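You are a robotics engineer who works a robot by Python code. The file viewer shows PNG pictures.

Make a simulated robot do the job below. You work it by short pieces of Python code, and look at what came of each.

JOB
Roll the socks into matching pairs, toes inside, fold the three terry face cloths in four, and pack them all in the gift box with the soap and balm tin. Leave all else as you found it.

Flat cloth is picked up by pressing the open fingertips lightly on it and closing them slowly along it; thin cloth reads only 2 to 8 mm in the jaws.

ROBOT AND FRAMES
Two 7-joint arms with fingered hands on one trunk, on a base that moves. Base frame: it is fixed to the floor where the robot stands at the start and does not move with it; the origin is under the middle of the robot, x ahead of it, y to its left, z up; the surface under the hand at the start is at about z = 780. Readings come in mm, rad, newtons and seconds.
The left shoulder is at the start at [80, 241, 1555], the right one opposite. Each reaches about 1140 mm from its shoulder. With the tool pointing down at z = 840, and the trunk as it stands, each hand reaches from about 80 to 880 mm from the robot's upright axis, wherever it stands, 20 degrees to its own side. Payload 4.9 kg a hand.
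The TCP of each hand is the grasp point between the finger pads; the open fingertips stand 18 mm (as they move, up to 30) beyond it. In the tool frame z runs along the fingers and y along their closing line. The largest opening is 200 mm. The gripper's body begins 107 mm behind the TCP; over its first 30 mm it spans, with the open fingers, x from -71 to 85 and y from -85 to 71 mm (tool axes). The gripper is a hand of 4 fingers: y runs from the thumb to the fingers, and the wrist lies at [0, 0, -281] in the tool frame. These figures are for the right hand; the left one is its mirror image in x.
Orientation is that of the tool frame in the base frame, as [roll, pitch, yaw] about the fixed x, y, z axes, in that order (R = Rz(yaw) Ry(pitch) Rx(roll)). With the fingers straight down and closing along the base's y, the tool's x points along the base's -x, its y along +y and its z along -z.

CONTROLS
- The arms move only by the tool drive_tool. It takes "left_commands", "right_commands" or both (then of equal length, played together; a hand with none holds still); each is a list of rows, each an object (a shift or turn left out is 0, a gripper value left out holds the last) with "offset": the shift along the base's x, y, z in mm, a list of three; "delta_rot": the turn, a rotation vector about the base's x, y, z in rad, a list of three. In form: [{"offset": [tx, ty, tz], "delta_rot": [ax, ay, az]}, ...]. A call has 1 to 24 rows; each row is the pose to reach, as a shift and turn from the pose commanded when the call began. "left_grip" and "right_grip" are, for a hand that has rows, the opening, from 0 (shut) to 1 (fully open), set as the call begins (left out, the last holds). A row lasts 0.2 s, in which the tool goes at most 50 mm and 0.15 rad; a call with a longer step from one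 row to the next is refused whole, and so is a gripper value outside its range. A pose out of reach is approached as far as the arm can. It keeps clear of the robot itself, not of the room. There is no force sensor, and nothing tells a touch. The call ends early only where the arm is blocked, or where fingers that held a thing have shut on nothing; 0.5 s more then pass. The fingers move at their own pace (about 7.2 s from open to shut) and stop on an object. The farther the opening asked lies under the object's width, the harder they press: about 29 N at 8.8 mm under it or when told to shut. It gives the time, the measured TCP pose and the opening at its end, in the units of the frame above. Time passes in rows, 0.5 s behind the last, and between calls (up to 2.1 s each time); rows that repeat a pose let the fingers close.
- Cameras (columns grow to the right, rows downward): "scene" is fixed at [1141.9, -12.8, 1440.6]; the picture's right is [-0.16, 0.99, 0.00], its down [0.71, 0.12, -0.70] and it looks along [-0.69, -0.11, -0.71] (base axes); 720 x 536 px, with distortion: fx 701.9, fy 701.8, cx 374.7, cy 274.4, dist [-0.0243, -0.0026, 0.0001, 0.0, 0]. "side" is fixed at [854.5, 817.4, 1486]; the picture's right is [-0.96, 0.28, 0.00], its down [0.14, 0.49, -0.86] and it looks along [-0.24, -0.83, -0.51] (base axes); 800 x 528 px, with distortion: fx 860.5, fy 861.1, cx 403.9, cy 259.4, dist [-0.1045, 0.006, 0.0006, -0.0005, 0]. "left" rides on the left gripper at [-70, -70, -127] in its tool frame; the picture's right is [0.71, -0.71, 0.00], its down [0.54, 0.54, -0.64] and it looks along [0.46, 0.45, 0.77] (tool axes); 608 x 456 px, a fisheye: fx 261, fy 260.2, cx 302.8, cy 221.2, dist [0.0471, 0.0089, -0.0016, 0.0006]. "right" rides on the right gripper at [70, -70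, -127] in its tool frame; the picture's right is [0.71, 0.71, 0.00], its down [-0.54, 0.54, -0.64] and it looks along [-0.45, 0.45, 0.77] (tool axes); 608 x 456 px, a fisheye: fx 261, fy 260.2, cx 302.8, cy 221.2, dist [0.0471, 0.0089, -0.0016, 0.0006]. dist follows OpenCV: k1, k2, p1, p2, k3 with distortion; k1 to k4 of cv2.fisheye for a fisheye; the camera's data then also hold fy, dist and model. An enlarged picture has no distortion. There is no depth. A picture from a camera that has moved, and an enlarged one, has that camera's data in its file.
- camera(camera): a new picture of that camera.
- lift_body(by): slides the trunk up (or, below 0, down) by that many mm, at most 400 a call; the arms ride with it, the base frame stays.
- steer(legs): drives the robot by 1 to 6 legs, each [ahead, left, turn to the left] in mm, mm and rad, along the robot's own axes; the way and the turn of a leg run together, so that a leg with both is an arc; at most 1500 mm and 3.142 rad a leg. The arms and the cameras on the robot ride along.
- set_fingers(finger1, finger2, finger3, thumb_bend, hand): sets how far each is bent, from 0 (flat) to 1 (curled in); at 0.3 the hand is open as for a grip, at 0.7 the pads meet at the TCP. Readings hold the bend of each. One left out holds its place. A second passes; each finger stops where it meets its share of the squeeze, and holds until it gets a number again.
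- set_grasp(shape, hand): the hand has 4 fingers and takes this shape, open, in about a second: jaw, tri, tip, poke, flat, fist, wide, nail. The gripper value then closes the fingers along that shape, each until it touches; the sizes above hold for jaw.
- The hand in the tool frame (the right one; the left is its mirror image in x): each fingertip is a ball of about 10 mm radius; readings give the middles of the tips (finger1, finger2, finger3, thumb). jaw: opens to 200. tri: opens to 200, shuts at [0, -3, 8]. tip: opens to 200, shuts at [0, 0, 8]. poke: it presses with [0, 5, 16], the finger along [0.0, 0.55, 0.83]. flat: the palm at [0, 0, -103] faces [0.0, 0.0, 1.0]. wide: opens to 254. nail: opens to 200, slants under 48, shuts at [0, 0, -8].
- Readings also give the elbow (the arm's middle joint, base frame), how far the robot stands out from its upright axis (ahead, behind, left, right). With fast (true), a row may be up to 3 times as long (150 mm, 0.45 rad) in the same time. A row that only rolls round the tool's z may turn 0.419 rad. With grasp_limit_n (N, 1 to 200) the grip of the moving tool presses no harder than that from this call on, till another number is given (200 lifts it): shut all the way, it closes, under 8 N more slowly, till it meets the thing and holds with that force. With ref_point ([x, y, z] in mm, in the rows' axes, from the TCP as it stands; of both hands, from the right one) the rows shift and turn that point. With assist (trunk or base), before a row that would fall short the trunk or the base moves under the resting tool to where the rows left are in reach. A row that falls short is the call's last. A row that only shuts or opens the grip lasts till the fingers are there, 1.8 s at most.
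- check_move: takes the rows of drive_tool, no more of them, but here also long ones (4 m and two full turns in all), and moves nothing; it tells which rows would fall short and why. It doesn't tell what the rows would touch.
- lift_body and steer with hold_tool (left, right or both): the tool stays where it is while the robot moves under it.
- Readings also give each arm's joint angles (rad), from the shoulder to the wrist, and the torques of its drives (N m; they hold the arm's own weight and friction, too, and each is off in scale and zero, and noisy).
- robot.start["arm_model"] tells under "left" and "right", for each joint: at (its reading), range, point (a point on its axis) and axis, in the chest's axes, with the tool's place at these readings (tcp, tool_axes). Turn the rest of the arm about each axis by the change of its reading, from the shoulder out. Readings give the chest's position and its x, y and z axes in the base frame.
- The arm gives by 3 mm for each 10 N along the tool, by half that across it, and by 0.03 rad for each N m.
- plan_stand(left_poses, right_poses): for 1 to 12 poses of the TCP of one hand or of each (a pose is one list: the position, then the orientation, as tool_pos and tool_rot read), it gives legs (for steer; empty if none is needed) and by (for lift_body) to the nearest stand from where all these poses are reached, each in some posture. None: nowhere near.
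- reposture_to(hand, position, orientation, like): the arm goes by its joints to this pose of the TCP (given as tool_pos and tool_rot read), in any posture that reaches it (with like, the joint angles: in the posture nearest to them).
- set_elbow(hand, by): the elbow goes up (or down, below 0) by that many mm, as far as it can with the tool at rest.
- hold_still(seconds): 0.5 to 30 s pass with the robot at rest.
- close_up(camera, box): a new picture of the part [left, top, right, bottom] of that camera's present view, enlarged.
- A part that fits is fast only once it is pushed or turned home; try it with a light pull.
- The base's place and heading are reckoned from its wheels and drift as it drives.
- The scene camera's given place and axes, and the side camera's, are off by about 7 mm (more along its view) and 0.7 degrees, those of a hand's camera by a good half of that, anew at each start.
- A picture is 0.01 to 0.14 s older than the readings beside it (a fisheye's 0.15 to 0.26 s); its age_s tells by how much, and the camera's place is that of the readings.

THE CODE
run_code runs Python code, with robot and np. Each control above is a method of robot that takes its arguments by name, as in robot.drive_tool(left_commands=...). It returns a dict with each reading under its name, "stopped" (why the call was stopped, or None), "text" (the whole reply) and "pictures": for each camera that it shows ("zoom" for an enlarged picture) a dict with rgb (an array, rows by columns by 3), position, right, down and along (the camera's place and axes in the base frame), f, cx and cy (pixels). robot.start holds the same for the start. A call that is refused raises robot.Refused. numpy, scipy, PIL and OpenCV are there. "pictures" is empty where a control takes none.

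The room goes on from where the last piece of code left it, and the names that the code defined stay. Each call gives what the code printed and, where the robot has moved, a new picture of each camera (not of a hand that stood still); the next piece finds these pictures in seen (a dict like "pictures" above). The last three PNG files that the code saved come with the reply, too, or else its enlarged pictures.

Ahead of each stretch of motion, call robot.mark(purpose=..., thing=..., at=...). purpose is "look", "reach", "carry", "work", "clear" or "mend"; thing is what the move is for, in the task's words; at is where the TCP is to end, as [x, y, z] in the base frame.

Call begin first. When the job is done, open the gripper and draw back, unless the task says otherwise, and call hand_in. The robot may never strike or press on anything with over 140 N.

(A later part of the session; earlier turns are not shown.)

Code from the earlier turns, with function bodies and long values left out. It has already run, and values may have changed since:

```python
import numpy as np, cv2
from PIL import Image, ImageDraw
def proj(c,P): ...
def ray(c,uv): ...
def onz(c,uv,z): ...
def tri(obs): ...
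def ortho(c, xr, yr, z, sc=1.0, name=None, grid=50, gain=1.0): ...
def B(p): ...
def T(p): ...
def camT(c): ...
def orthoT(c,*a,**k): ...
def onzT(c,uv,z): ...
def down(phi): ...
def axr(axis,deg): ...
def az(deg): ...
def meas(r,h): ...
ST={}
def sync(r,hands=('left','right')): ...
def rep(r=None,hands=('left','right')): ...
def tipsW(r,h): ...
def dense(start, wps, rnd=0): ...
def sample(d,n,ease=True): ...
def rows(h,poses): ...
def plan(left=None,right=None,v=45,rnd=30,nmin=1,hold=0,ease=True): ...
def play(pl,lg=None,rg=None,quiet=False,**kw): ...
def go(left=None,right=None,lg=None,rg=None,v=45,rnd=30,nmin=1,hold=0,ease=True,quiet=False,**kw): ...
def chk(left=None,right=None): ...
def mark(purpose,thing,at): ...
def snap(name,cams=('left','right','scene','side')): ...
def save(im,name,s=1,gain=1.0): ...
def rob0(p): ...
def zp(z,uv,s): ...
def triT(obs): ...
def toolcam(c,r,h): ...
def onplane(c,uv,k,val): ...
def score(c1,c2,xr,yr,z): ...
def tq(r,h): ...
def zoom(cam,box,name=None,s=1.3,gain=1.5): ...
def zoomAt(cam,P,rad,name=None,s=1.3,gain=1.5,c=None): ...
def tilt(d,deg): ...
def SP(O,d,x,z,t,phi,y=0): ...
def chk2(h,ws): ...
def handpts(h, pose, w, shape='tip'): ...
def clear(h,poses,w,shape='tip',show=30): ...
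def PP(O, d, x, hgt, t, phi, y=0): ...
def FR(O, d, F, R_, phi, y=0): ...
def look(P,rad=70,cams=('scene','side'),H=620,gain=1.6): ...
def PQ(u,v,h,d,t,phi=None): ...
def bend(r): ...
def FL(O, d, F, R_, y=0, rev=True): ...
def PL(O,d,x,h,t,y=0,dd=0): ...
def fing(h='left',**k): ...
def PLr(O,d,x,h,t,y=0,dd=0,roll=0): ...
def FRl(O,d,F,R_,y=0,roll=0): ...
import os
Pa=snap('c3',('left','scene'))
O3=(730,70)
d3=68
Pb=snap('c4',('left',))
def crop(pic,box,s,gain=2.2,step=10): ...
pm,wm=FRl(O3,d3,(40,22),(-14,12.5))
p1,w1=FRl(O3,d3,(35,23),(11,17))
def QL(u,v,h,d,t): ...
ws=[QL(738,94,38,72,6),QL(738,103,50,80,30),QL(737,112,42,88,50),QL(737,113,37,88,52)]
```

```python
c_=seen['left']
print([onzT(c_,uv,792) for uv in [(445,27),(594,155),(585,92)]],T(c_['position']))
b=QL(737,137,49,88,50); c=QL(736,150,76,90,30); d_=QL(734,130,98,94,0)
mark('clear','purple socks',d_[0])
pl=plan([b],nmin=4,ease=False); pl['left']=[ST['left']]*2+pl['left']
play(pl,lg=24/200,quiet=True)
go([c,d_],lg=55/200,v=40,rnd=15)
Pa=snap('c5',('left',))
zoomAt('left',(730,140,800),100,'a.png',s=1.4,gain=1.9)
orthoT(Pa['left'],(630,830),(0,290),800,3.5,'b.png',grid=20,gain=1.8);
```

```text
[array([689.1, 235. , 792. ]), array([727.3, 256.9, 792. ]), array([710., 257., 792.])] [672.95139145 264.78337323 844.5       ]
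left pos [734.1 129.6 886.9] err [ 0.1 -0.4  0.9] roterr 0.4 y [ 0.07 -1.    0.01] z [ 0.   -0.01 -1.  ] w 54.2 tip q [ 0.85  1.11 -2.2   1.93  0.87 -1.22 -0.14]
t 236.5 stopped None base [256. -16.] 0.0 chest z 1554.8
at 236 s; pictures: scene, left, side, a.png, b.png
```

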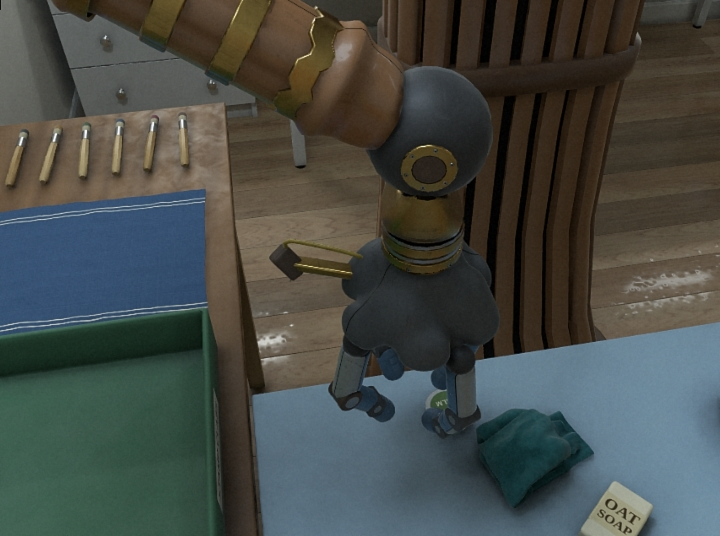

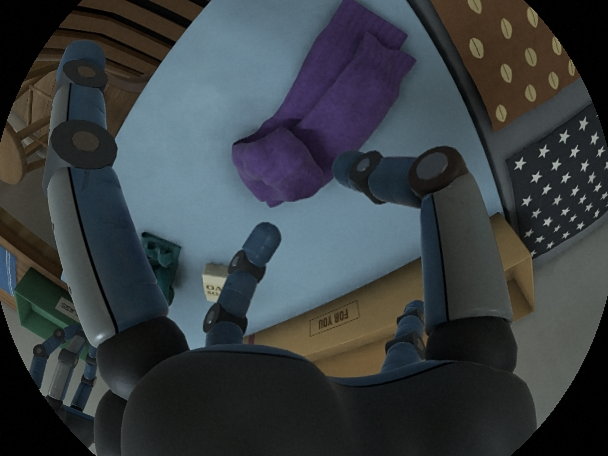

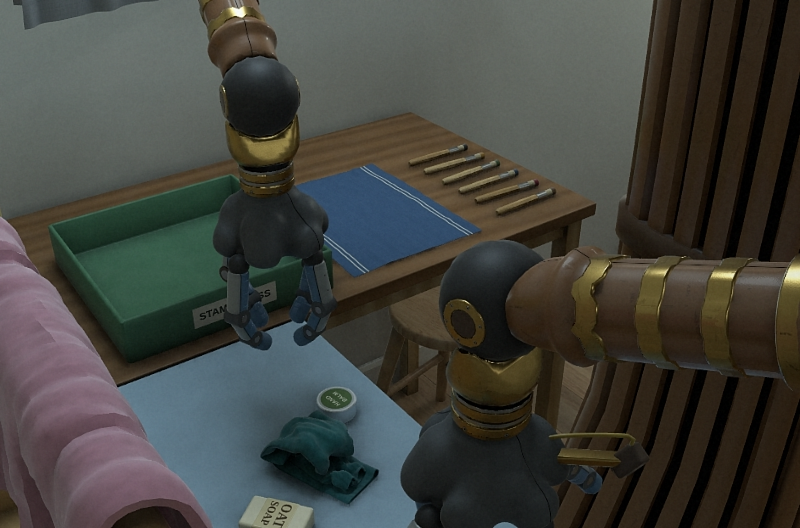

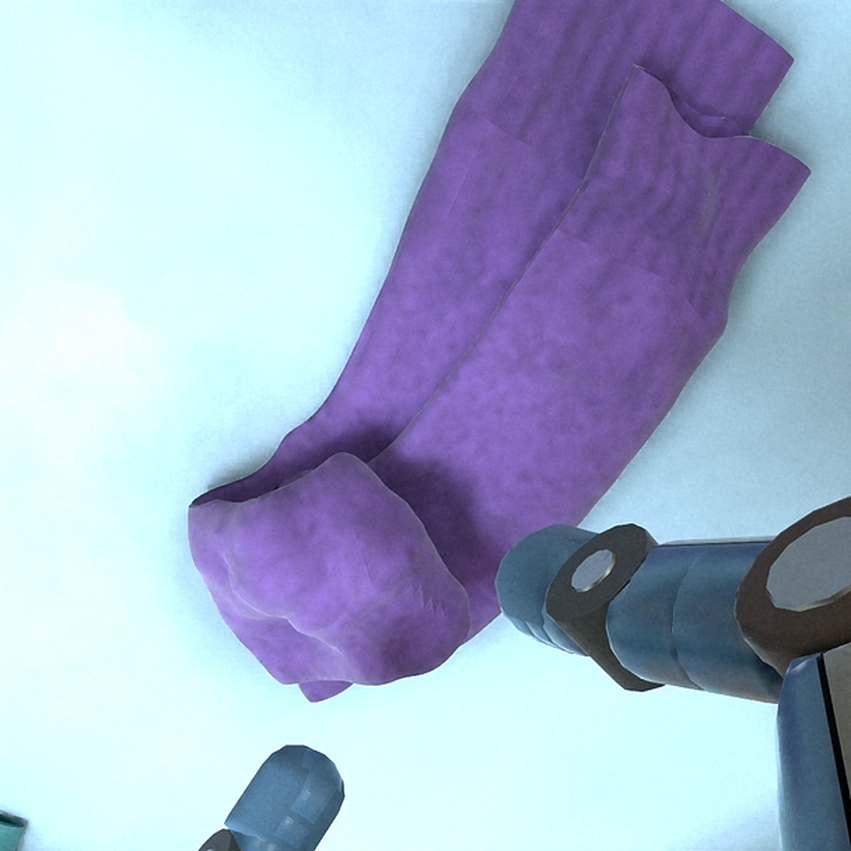

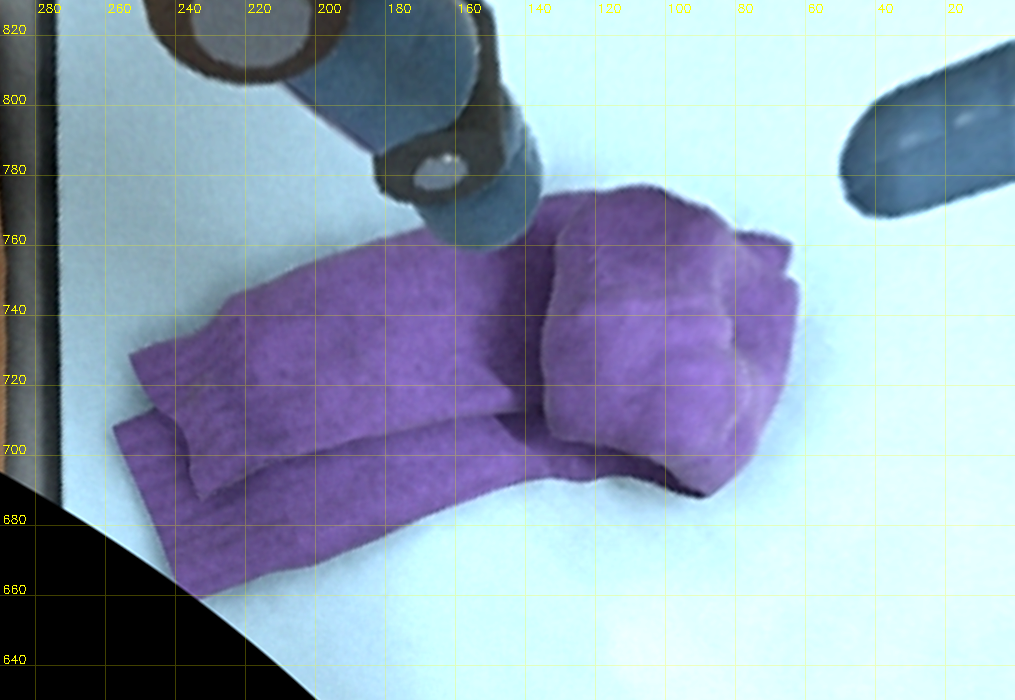

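```python
O4=(733,103); d4=90
p0,w0=FRl(O4,d4,(43,22),(-47,11.8))
pm,wm=FRl(O4,d4,(40,21),(-14,12.5))
p1,w1=FRl(O4,d4,(36,22),(12,16))
up=(p0[0]+[0,0,50],p0[1])
clear('left',[up,p0,p1],[w0,w0,4])
mark('reach','purple socks',p0[0])
go([up,p0],lg=w0/200,v=20,rnd=15)
print(tipsW(ST['r'],'left'))
Pb=snap('c6',('left',))
zoomAt('left',(733,103,800),75,'a.png',s=1.3,gain=1.9)
Image.fromarray(crop(Pa['left'],(225,115,345,215),7)).save('b.png')
Image.fromarray(crop(Pb['left'],(210,120,380,270),5)).save('c.png')
```

```text
clear {'table': (1.3, 1, 1)}
left pos [732.6  99.5 805.3] err [-0.4 -0.6  0.5] roterr 0.2 y [ 0.   -0.99 -0.11] z [-0.    0.11 -0.99] w 69.9 tip q [ 0.66  1.   -2.22  1.7   0.82 -1.22 -0.15]
t 238.2 stopped None base [257. -16.] 0.0 chest z 1555.5
[[586.5  97.8 818.8]
 [732.6  55.8 792.7]
 [877.7  98.6 817.1]
 [732.7 145.2 802. ]]
at 238 s; pictures: scene, left, side, a.png, b.png, c.png
```

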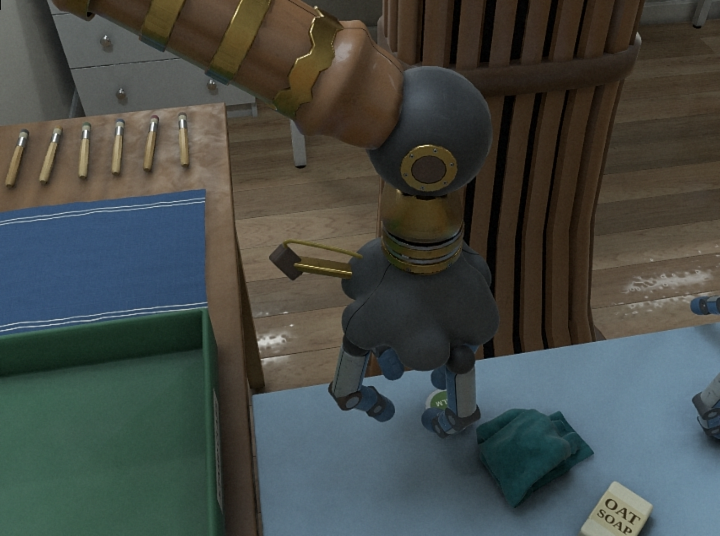

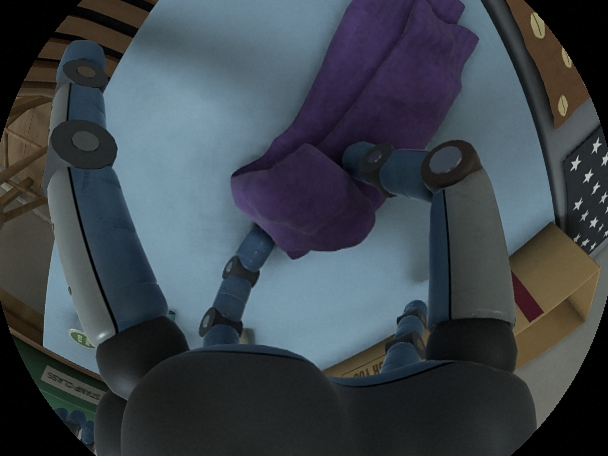

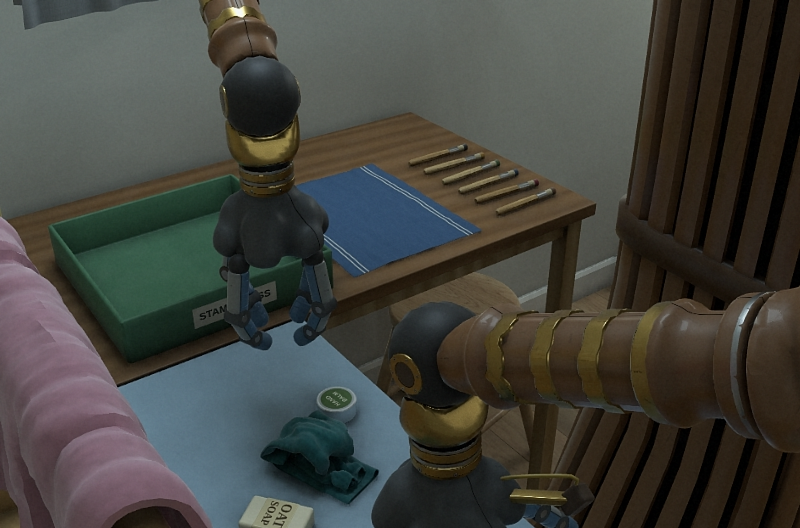

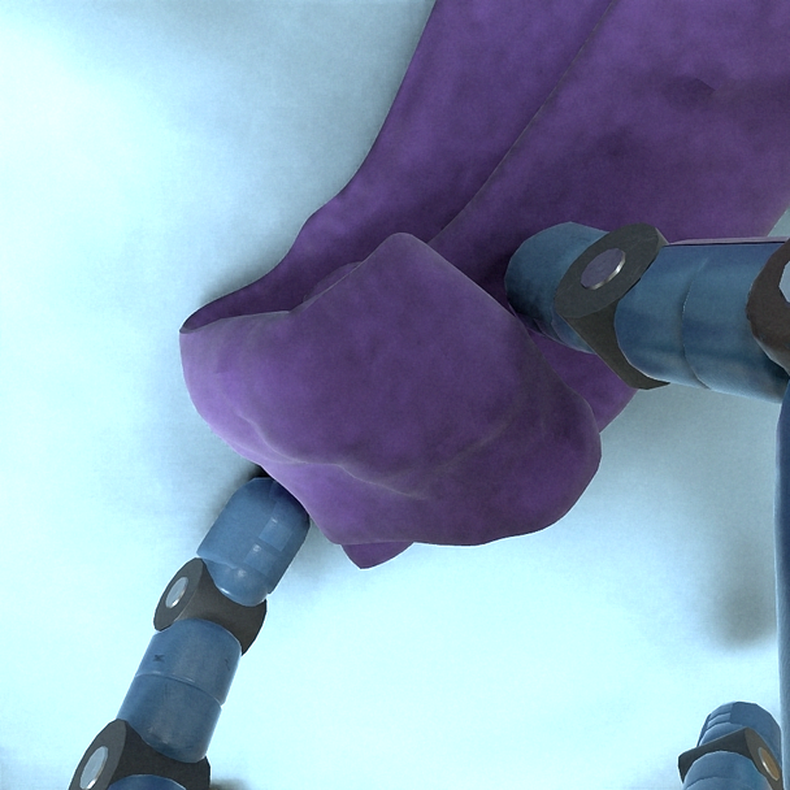

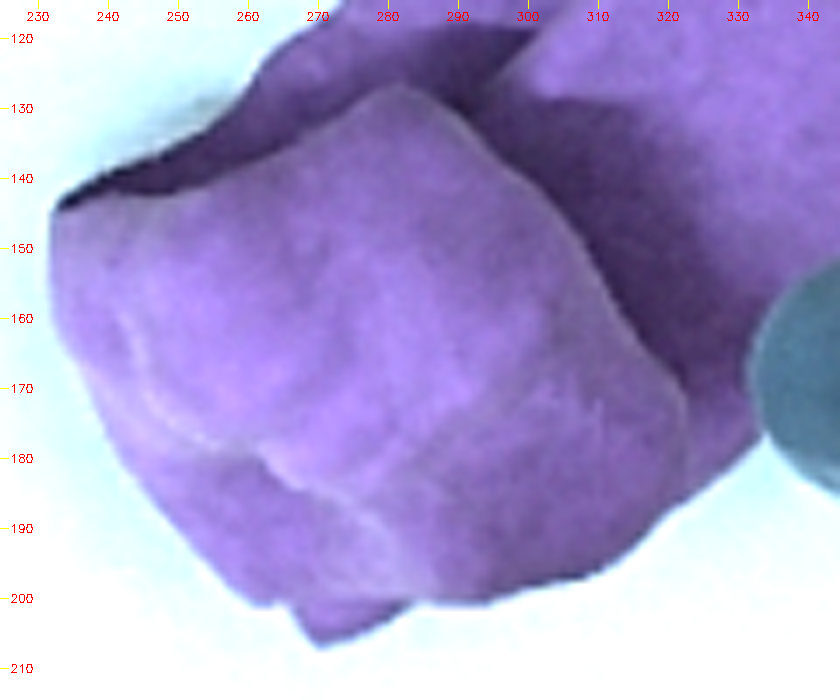

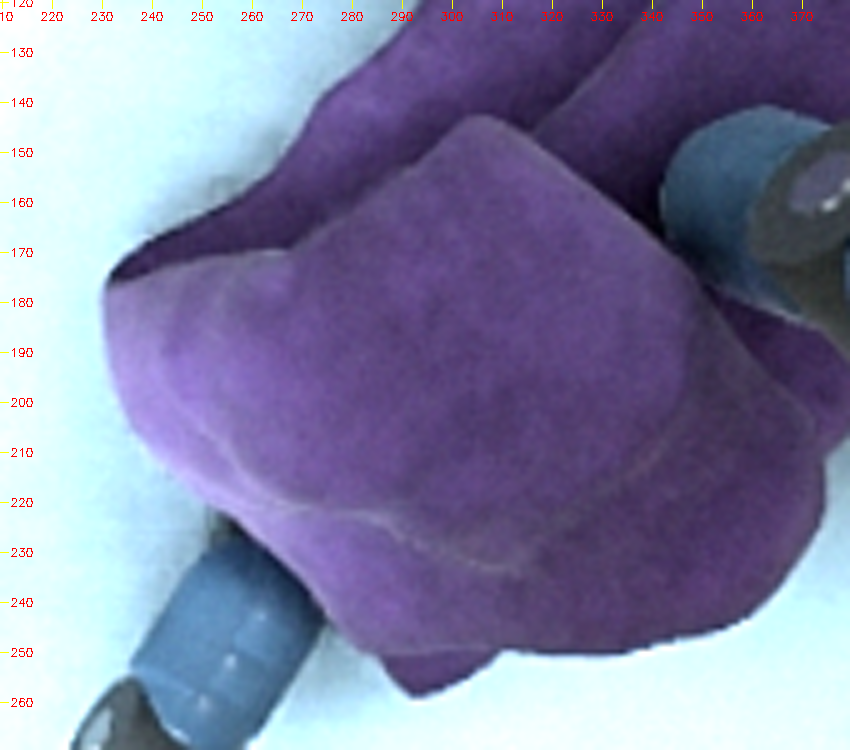

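```python
mark('work','purple socks',p1[0])
go([pm,p1],lg=0,nmin=12,hold=1,rnd=0,ease=False,grasp_limit_n=8)
print(tipsW(ST['r'],'left'))
zoomAt('left',(733,125,805),70,'a.png',s=1.2,gain=2.0)
ws=[QL(733,131,40,92,6),QL(731,146,54,97,30),QL(728,163,44,102,50),QL(728,164,39,102,52)]
clear('left',ws,4); chk2('left',ws)
```

```text
left pos [733.2 124.6 807.2] err [ 0.2 -0.5  0.4] roterr 0.4 y [ 0.   -0.97 -0.24] z [ 0.    0.24 -0.97] w 0.0 tip q [ 0.61  1.01 -2.23  1.68  0.82 -1.33 -0.11]
t 241.3 stopped None base [257. -16.] 0.0 chest z 1555.5
[[599.  123.4 811. ]
 [735.  110.1 793.5]
 [866.5 124.8 810.1]
 [733.6 137.2 799.5]]
clear {'table': (13.8, 3, 3)}
left ['every row is in reach']
at 241 s; pictures: scene, left, side, a.png
```

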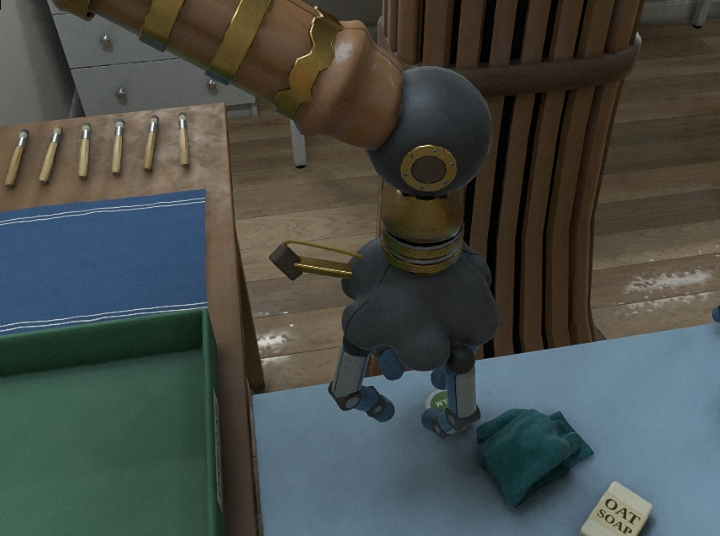

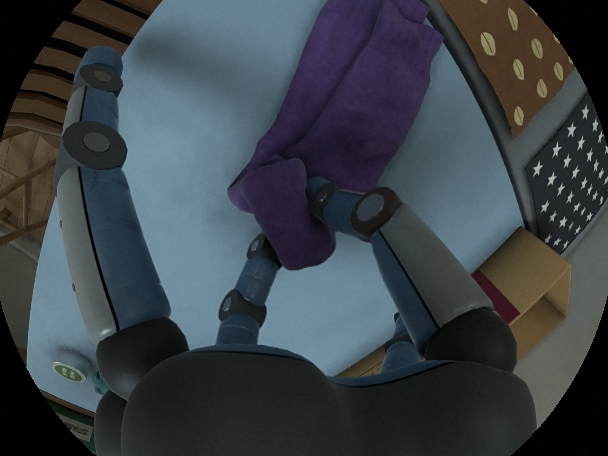

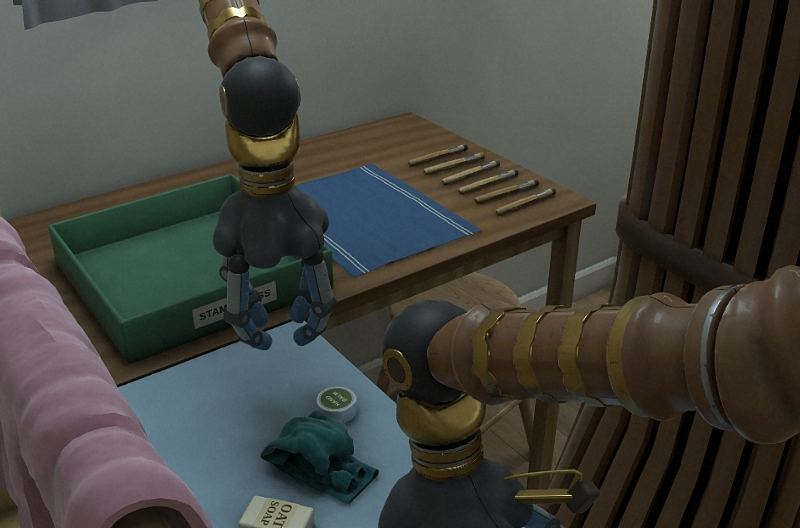

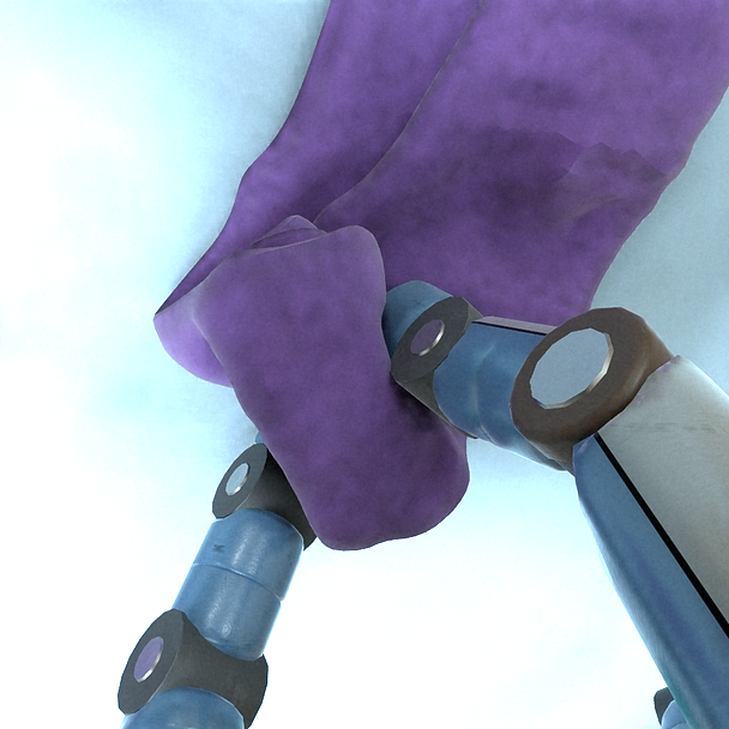

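```python
p,res=triT([(Pa['left'],(497,130)),(seen['left'],(513,138))]); print('brown corner',p,res)
assert p[2]<800
mark('work','purple socks',ws[-1][0])
go(ws,v=32,rnd=15)
print(tipsW(ST['r'],'left'))
zoomAt('left',(728,165,810),75,'c.png',s=1.2,gain=2.0)
b=QL(723,188,51,102,50); c=QL(720,200,80,103,30); d_=QL(724,176,104,104,0)
mark('clear','purple socks',d_[0])
pl=plan([b],nmin=4,ease=False); pl['left']=[ST['left']]*2+pl['left']
play(pl,lg=24/200,quiet=True)
go([c,d_],lg=58/200,v=40,rnd=15)
Pa=snap('c7',('left',))
zoomAt('left',(722,180,800),90,'a.png',s=1.4,gain=1.9)
orthoT(Pa['left'],(630,830),(40,300),800,3.5,'b.png',grid=20,gain=1.8);
```

```text
brown corner [857.  309.4 769. ] [1.1 1.1]
left pos [726.2 170.3 824.6] err [-0.5  0.1  0.7] roterr 0.3 y [ 0.13 -0.6   0.79] z [ 0.16 -0.77 -0.61] w 0.0 tip q [ 1.52  0.86 -2.31  1.55  1.91 -0.66 -1.66]
t 244.6 stopped None base [256. -16.] 0.0 chest z 1554.8
[[613.9 141.8 821.7]
 [730.9 149.8 832.4]
 [839.8 188.9 820.2]
 [726.9 167.9 813.7]]
left pos [723.9 175.3 892.4] err [-0.1 -0.7  0.4] roterr 0.4 y [ 0.24 -0.97  0.01] z [ 0. -0. -1.] w 58.7 tip q [ 1.03  1.07 -2.2   1.98  0.83 -1.27 -0.09]
t 249.1 stopped None base [257. -16.] 0.002 chest z 1554.1
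at 249 s; pictures: scene, left, side, c.png, a.png, b.png
```

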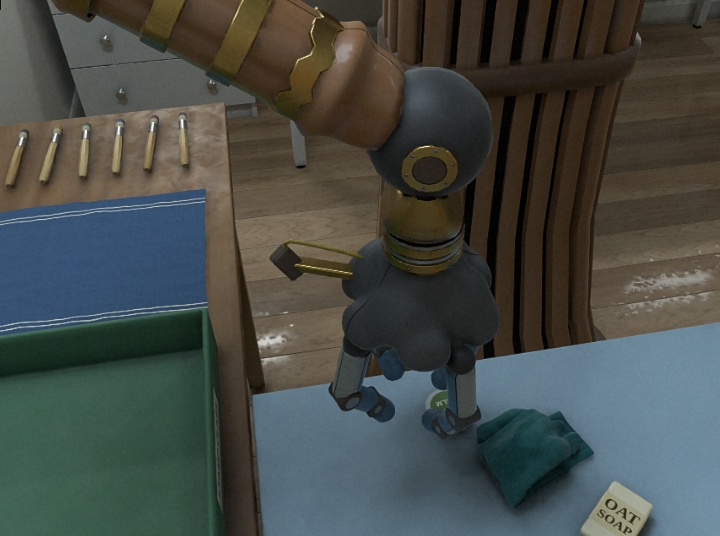

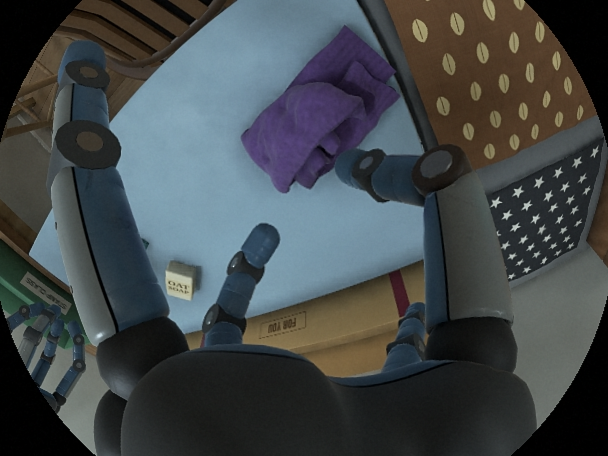

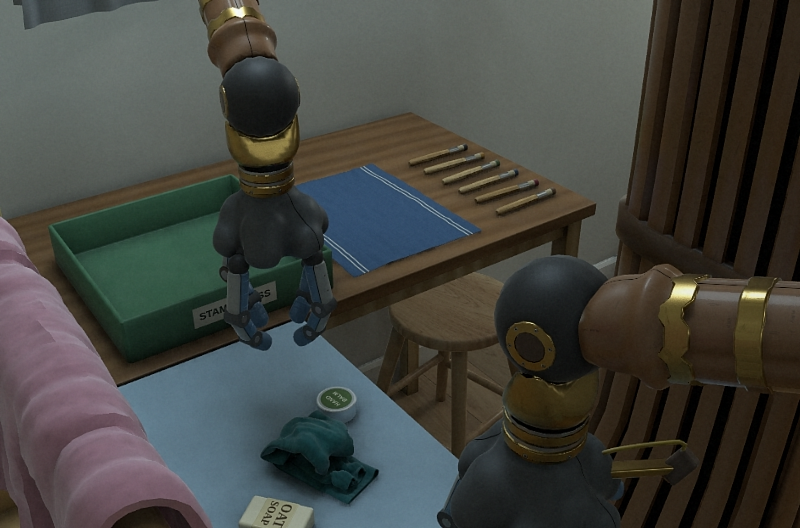

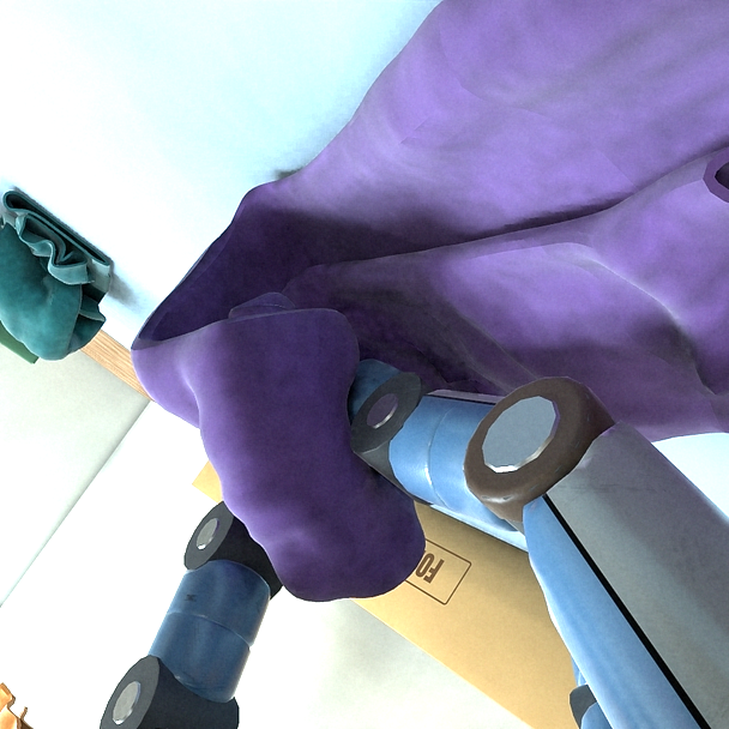

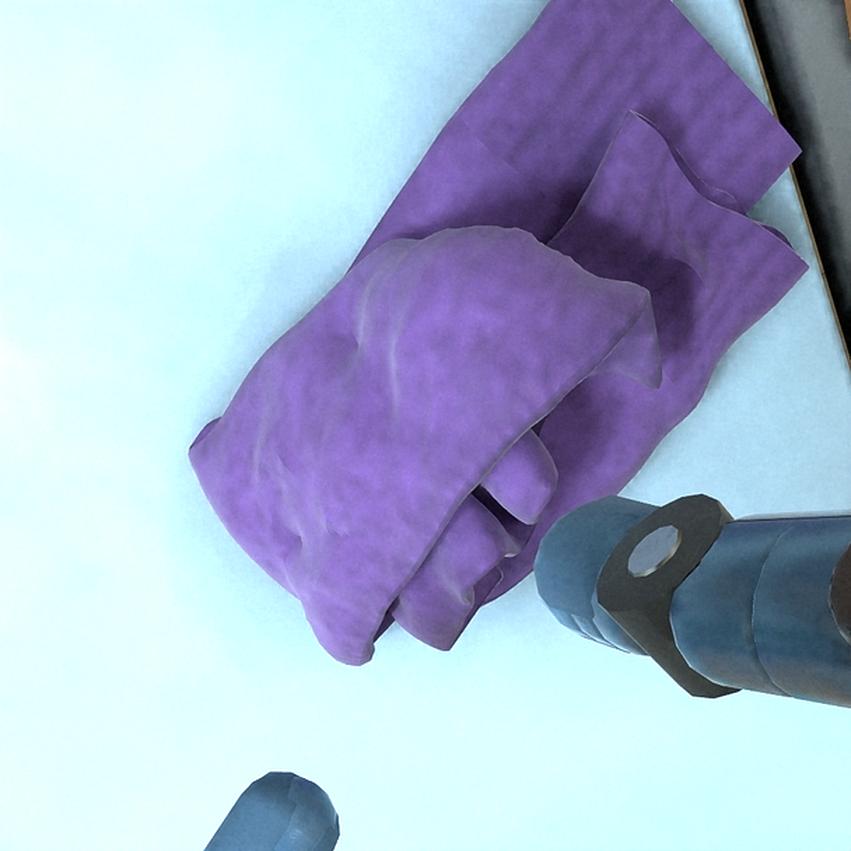

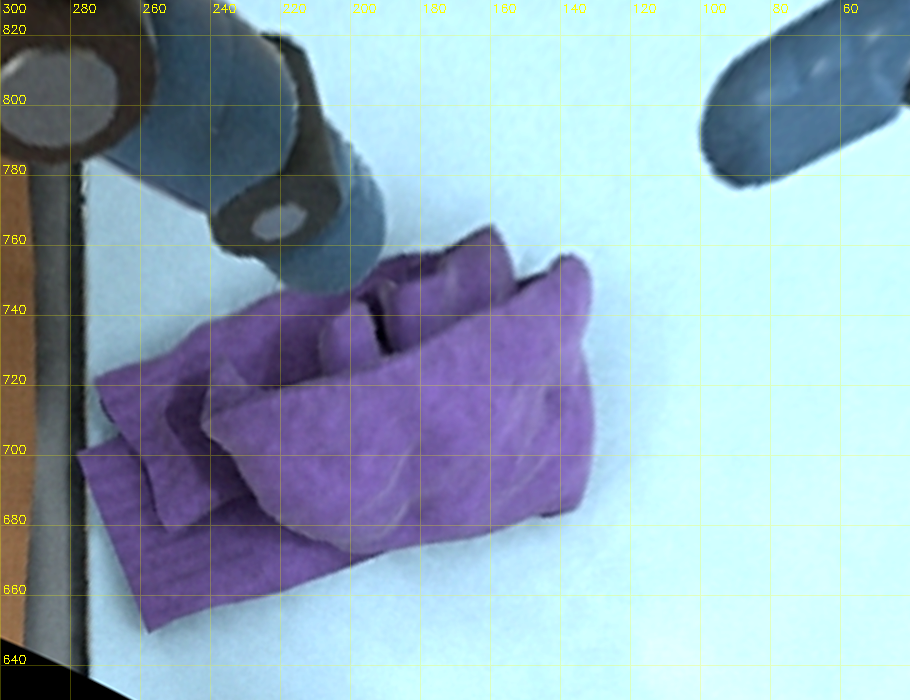

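```python
zoomAt('left',(725,195,810),60,'a.png',s=1.6,gain=2.1)
import shutil
print(shutil.which('gcc'), shutil.which('cc'), shutil.which('g++'), os.cpu_count())
try:
    import numba; print('numba',numba.__version__)
except Exception as e: print(e)
print(T(Pa['left']['position']))
```

```text
None None None 2
No module named 'numba'
[ 640.26829184  227.42584388 1018.        ]
at 249 s; pictures: a.png
```

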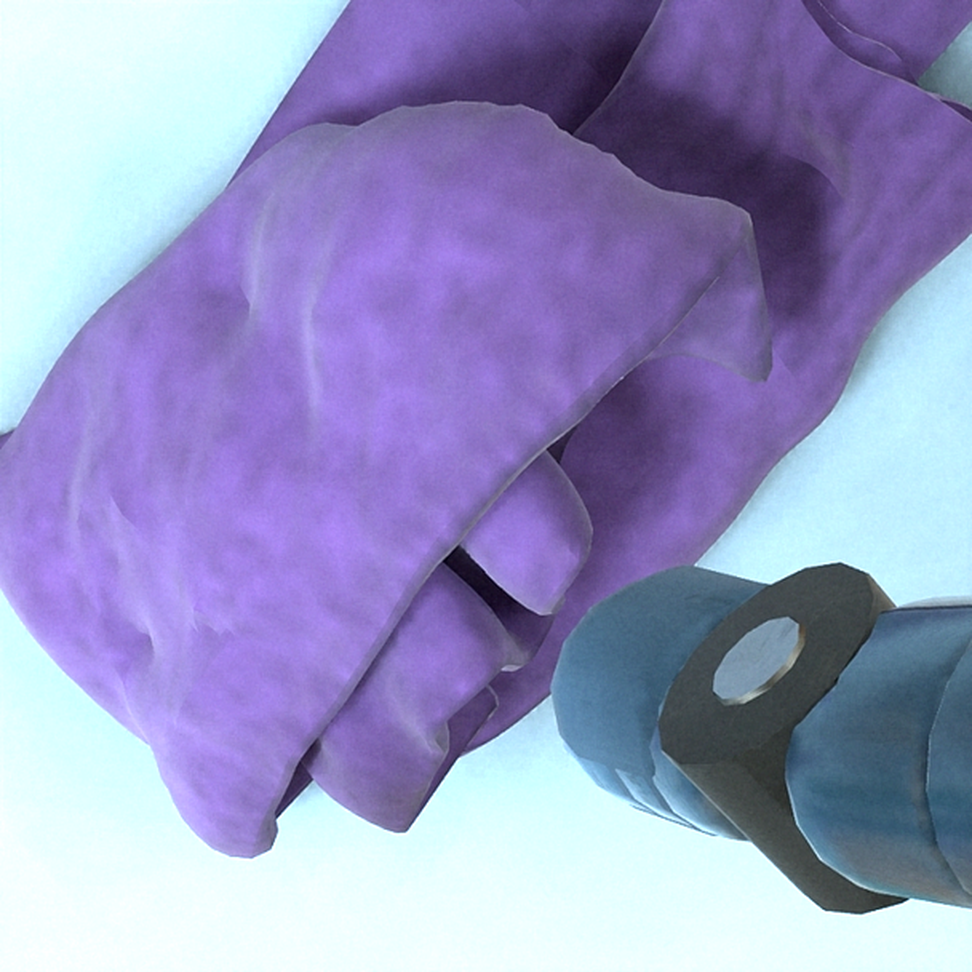

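```python
open('sim2.py','w').write('''
import numpy as np, cv2
class Sim:
    # my own rough side-view model: two stacked strips, two kinematic fingers; SI units inside, mm outside
    def __init__(s,par,n=17,L=300.,dt=4e-4):
        s.B=B=len(par); s.n=n; s.dt=dt; s.l0=L/(n-1)*1e-3; s.m=0.021/n; s.par=par
        g=lambda k,d: np.array([p.get(k,d) for p in par],float)
        s.kb=g('kb',1.3e-3)*(17/n)**-1; s.lin=g('lin',0.3); s.muc=g('muc',0.7); s.mut=g('mut',0.7); s.muf=g('muf',1.0); s.r=g('r',3.0)*1e-3; off=g('off',8)*1e-3
        s.N=N=2*n+6; X=np.zeros((B,N,2)); t=np.arange(n)*s.l0
        X[:,:n,0]=t; X[:,:n,1]=s.r[:,None]; X[:,n:2*n,0]=t+off[:,None]; X[:,n:2*n,1]=3*s.r[:,None]; X[:,2*n:,1]=0.5
        s.X=X; s.V=np.zeros_like(X); a=np.r_[0:n-1,n:2*n-1,2*n,2*n+1,2*n+3,2*n+4]; s.sa=a; s.sb=a+1
        s.rn=np.zeros((B,N)); s.rn[:,:2*n]=s.r[:,None]; s.rn[:,2*n:]=np.array([10.5,12,14]*2)*1e-3
        s.rs=np.zeros((B,len(a))); s.rs[:,:-4]=s.r[:,None]; s.rs[:,-4:]=np.array([10.5,11.5]*2)*1e-3
        I=np.arange(N)[:,None]; s.ok=(I!=s.sa)&(I!=s.sb)&~((I>=2*n)&(s.sa>=2*n)); s.fin=(I>=2*n)|(s.sa>=2*n)
        s.T=np.zeros((B,N,len(a))); s.Tt=np.zeros((B,2*n)); s.FR=np.tile(np.array([50,500,0,500.]),(B,1)); s.X[:,2*n:]=s.fing(s.FR); s.frames=[]
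    def fing(s,FR):
        F=FR[:,:2]; R=FR[:,2:]; e=F-R; d=np.linalg.norm(e,axis=1); e=e/d[:,None]; up=np.stack([-e[:,1],e[:,0]],1); c=(F+R)/2; r=d/2
        rp=np.interp(r,[10,39,110],[56,72,88]); rd=np.interp(r,[10,39,110],[31,56,103]); r=np.maximum(r,17)
        return np.stack([c+sg*e*q[:,None]+up*z for sg in (1,-1) for q,z in ((r,0),(np.maximum(rd,r+15),22),(rp,60))],1)*1e-3
    def move(s,FR,dur,snap=False):
        FR=np.broadcast_to(np.asarray(FR,float),(s.B,4)); k=max(1,int(round(dur/s.dt/20))); F0=s.FR.copy(); n=s.n
        for i in range(k):
            Xf=s.fing(F0+(FR-F0)*(i+1)/k); s.V[:,2*n:]=(Xf-s.X[:,2*n:])/(20*s.dt); s.block()
        s.FR=FR.copy()
        if snap: s.frames.append(s.X.copy())
    def jump(s,FR):
        s.FR=np.broadcast_to(np.asarray(FR,float),(s.B,4)).copy(); s.X[:,2*s.n:]=s.fing(s.FR)
    def block(s):
        B,N,n,dt=s.B,s.N,s.n,s.dt; Z=s.X[...,0]+1j*s.X[...,1]; W=s.V[...,0]+1j*s.V[...,1]
        A=Z[:,None,s.sa]; E=Z[:,None,s.sb]-A; D=Z[:,:,None]-A; t=np.clip((D*E.conj()).real/abs(E)**2,0,1)
        near=(abs(D-t*E)<s.rn[:,:,None]+s.rs[:,None,:]+0.003)&s.ok; s.T[~near]=0
        b,i,j=np.nonzero(near); fi=s.fin[i,j]; T=s.T[b,i,j]; R=s.rn[b,i]+s.rs[b,j]
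        k=np.where(fi,120.,250.); mu=np.where(fi,s.muf[b],s.muc[b]); I=b*N+i; Ia=b*N+s.sa[j]; Ib=Ia+1; II=np.r_[I,Ia,Ib]
        z=Z.reshape(-1); w=W.reshape(-1); C=Z[:,:2*n]; Wc=W[:,:2*n]; kb=s.kb[:,None,None]; lin=s.lin[:,None,None]
        for it in range(20):
            a=z[Ia]; e=z[Ib]-a; d=z[I]-a; t=np.clip((d*e.conj()).real/(e.real**2+e.imag**2),0,1); d=d-t*e; L=abs(d)+1e-9; nn=d/L
            v=(w[I]-w[Ia]*(1-t)-w[Ib]*t)*nn.conj(); pen=R-L; fn=np.where(pen>0,np.maximum(k*pen-0.12*v.real,0),0)
            T=np.clip(T-100*v.imag*dt,-mu*fn,mu*fn); f=(fn+1j*np.clip(T-0.08*v.imag,-mu*fn,mu*fn))*nn; ff=np.r_[f,-f*(1-t),-f*t]
            F=(np.bincount(II,ff.real,B*N)+1j*np.bincount(II,ff.imag,B*N)).reshape(B,N)[:,:2*n].reshape(B,2,n).copy()
            e=np.diff(C.reshape(B,2,n),axis=2); L=abs(e); u=e/L; dv=np.diff(Wc.reshape(B,2,n),axis=2)*u.conj()
            fs=(500*(L-s.l0)+0.2*dv.real)*u; th=np.angle(u[...,1:]*u[...,:-1].conj()); om=dv.imag/L
            M=kb*(lin*th+(1-lin)*np.sin(th))+2e-5*np.diff(om,axis=2); tq=np.zeros_like(L); tq[...,:-1]+=M; tq[...,1:]-=M
            fs=fs-tq/L*1j*u; F[...,:-1]+=fs; F[...,1:]-=fs; F=F.reshape(B,2*n)
            pen=s.r[:,None]-C.imag; fn=np.where(pen>0,np.maximum(600*pen-0.3*Wc.imag,0),0); lim=s.mut[:,None]*fn
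            s.Tt=np.clip(s.Tt-150*Wc.real*dt,-lim,lim); F+=1j*fn+np.clip(s.Tt-0.15*Wc.real,-lim,lim)
            Wc+=dt*(F/s.m-9.81j-6*Wc); Z+=dt*W
        s.T[b,i,j]=T; s.X=np.stack([Z.real,Z.imag],-1); s.V=np.stack([W.real,W.imag],-1)
    def turns(s):
        Z=(s.X[...,0]+1j*s.X[...,1])[:,:2*s.n].reshape(s.B,2,s.n); u=np.diff(Z,axis=2)
        return np.degrees(np.angle(u[...,1:]*u[...,:-1].conj()).sum(2)).round(0)
    def ext(s,hmin=17):
        # rear and front of the packet, and its height
        out=[]
        for b in range(s.B):
            P=s.X[b,:2*s.n]*1e3; Q=P[P[:,1]>min(hmin,4*s.r[b]*1e3+1)]; Q=Q if len(Q) else P[:1]
            out.append((P[:,0].min()-3,Q[:,0].max()+3,P[:,1].max()+3))
        return np.array(out)
    def draw(s,name,frames=None,sel=None,w=190,h=95,sc=1.25):
        rows=[]; n=s.n; frames=frames or s.frames
        for b in (sel if sel is not None else range(s.B)):
            row=[]
            for X in frames:
                im=np.full((int(h*sc),int(w*sc),3),255,np.uint8); x0=X[b,:2*n,0].min()*1e3-35
                P=np.stack([(X[b,:,0]*1e3-x0)*sc,(h-3-X[b,:,1]*1e3)*sc],1); P=np.nan_to_num(P).clip(-3000,3000).astype(np.int32)
                for q in (P[2*n:2*n+3],P[2*n+3:]): cv2.polylines(im,[q],False,(150,190,220),int(21*sc))
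                cv2.polylines(im,[P[:n]],False,(200,0,0),2,cv2.LINE_AA); cv2.polylines(im,[P[n:2*n]],False,(0,120,0),2,cv2.LINE_AA)
                for q in (P[0],P[n]): cv2.circle(im,tuple(int(v) for v in q),3,(0,0,0),-1)
                cv2.putText(im,str(int(x0+35)),(2,12),0,0.4,(0,0,0),1); im[-2:]=0; im[:,-1]=128; row.append(im)
            rows.append(np.concatenate(row,1))
        cv2.imwrite(name,np.concatenate(rows,0)[...,::-1])
    def folded(s,flap,rad=11):
        # start with a first fold: flap mm from the toe to the rearmost point of the crease
        n=s.n
        for b in range(s.B):
            fl=np.broadcast_to(flap,(s.B,))[b]; r=s.r[b]*1e3
            for k in range(2):
                R=rad+r-k*2*r; t=np.arange(n)*s.l0*1e3+k*(s.par[b].get('off',8)); st=fl-np.pi*(rad+r)/2; q=t-st
                x=np.where(q<0,-q,np.where(q<np.pi*R,-R*np.sin(q/R),q-np.pi*R)); y=np.where(q<0,R,np.where(q<np.pi*R,R*np.cos(q/R),-R))
                s.X[b,k*n:(k+1)*n]=np.stack([x+rad+r,y+rad+2*r],1)*1e-3
''')
import importlib,sim2,time,copy; importlib.reload(sim2)
par=[dict(kb=kb,lin=lin) for lin in (0,0.4) for kb in (0.4e-3,0.8e-3,1.3e-3)]
fr=[]
t0=time.time()
for fl in (55,65,75,85,95):
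    S=sim2.Sim(par); S.folded(fl); S.move(S.FR,1.5); fr.append(S.X.copy()); print(fl,S.turns().tolist())
print(time.time()-t0); S.draw('a.png',fr)
```

```text
55 [[187.0, 164.0], [-0.0, 163.0], [-0.0, -15.0], [189.0, 167.0], [-0.0, -16.0], [-0.0, -15.0]]
65 [[165.0, 164.0], [167.0, 164.0], [-0.0, -14.0], [185.0, 164.0], [-0.0, 186.0], [-0.0, -15.0]]
75 [[180.0, 165.0], [188.0, 165.0], [-0.0, 166.0], [181.0, 165.0], [196.0, 181.0], [-0.0, -15.0]]
85 [[180.0, 163.0], [180.0, 164.0], [180.0, 166.0], [184.0, 164.0], [189.0, 166.0], [202.0, 187.0]]
95 [[180.0, 165.0], [180.0, 165.0], [185.0, 166.0], [180.0, 165.0], [184.0, 169.0], [204.0, 189.0]]
2.853062868118286
at 249 s; pictures: a.png
```

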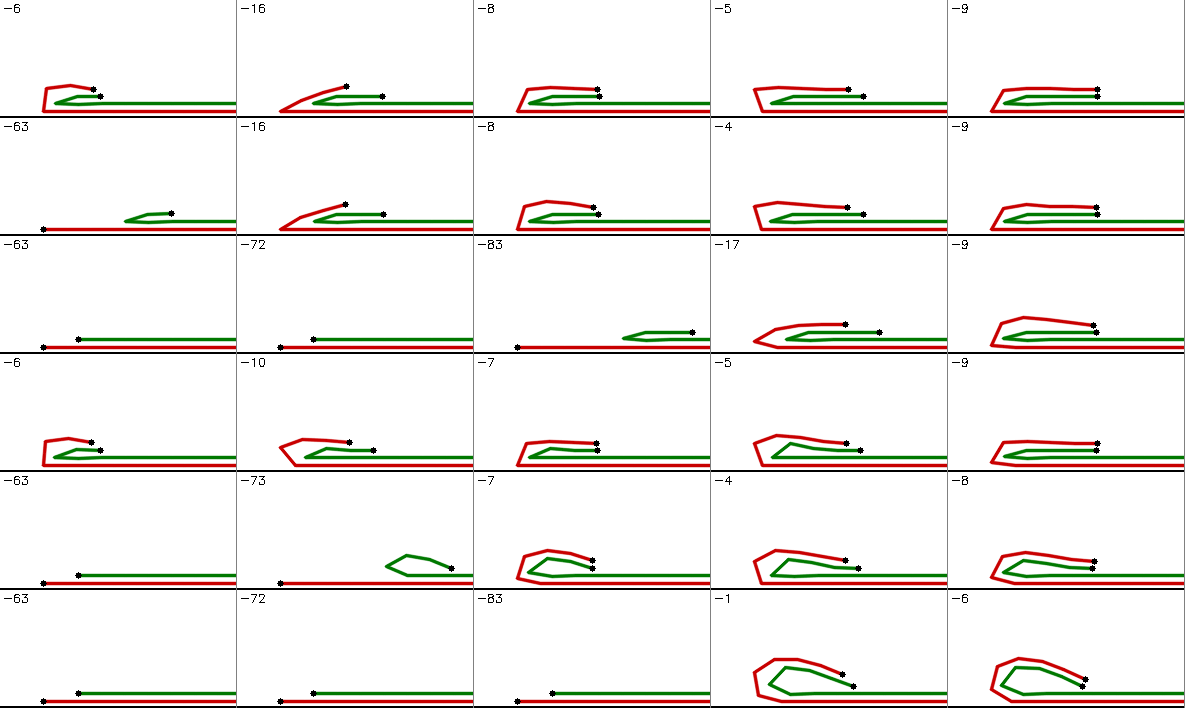

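```python
def fr_(x,h,t,gap):
    x,h,t,gap=np.broadcast_arrays(x,h,t,gap); t=np.radians(t); r=(gap+20)/2
    return np.stack([x+r*np.cos(t),h-r*np.sin(t),x-r*np.cos(t),h+r*np.sin(t)],-1)
def fr4(fx,fh,rx,rh): return np.stack(np.broadcast_arrays(fx,fh,rx,rh),-1).astype(float)
def flip_old(S,adv=20,G=10,snap=True):
    e=S.ext(); a,b=e[:,0],e[:,1]
    S.jump(fr4(b+10,100,a-12,90)); S.move(fr4(b+10,22,a-12,11.8),0.6)
    S.move(fr4(b+6,22,a+18,12.5),1.0); S.move(fr4(b+2,22,b-18-G,15),1.0,snap)
    x=b-10
    S.move(fr_(x+2,38,6,G),0.4); S.move(fr_(x+adv/2,52,30,G),0.5); S.move(fr_(x+adv,40,52,G),0.6,snap)
    S.move(fr_(x+adv,40,52,G+8),0.3); S.move(fr_(x+adv+25,51,50,24),0.8,snap); S.move(fr_(x+adv+37,80,30,40),0.5); S.move(fr_(x+adv+15,120,0,55),0.6); S.move(S.FR,0.4,snap)
rng=np.random.default_rng(0)
def ens(k,seed=0):
    g=np.random.default_rng(seed)
    return [dict(kb=g.uniform(0.45,0.85)*1e-3,lin=g.uniform(0,0.35),muc=g.uniform(0.4,0.9),mut=g.uniform(0.5,0.9),muf=g.uniform(0.8,1.3),r=g.uniform(2.6,3.6),off=g.uniform(2,18),fl=g.uniform(80,92)) for _ in range(k)]
par=ens(8); S=sim2.Sim(par); S.folded([p['fl'] for p in par]); S.move(S.FR,1.0,True)
t0=time.time()
flip_old(S,20); print(S.turns().tolist()); flip_old(S,38); print(S.turns().tolist()); print(time.time()-t0)
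S.draw('a.png',w=160)
```

```text
[[180.0, 174.0], [181.0, 168.0], [180.0, 167.0], [180.0, 163.0], [179.0, 159.0], [180.0, 162.0], [182.0, 165.0], [180.0, 166.0]]
[[180.0, 180.0], [180.0, 166.0], [180.0, 167.0], [180.0, 161.0], [180.0, 180.0], [185.0, 162.0], [201.0, 345.0], [180.0, 168.0]]
5.5388243198394775
at 249 s; pictures: a.png
```

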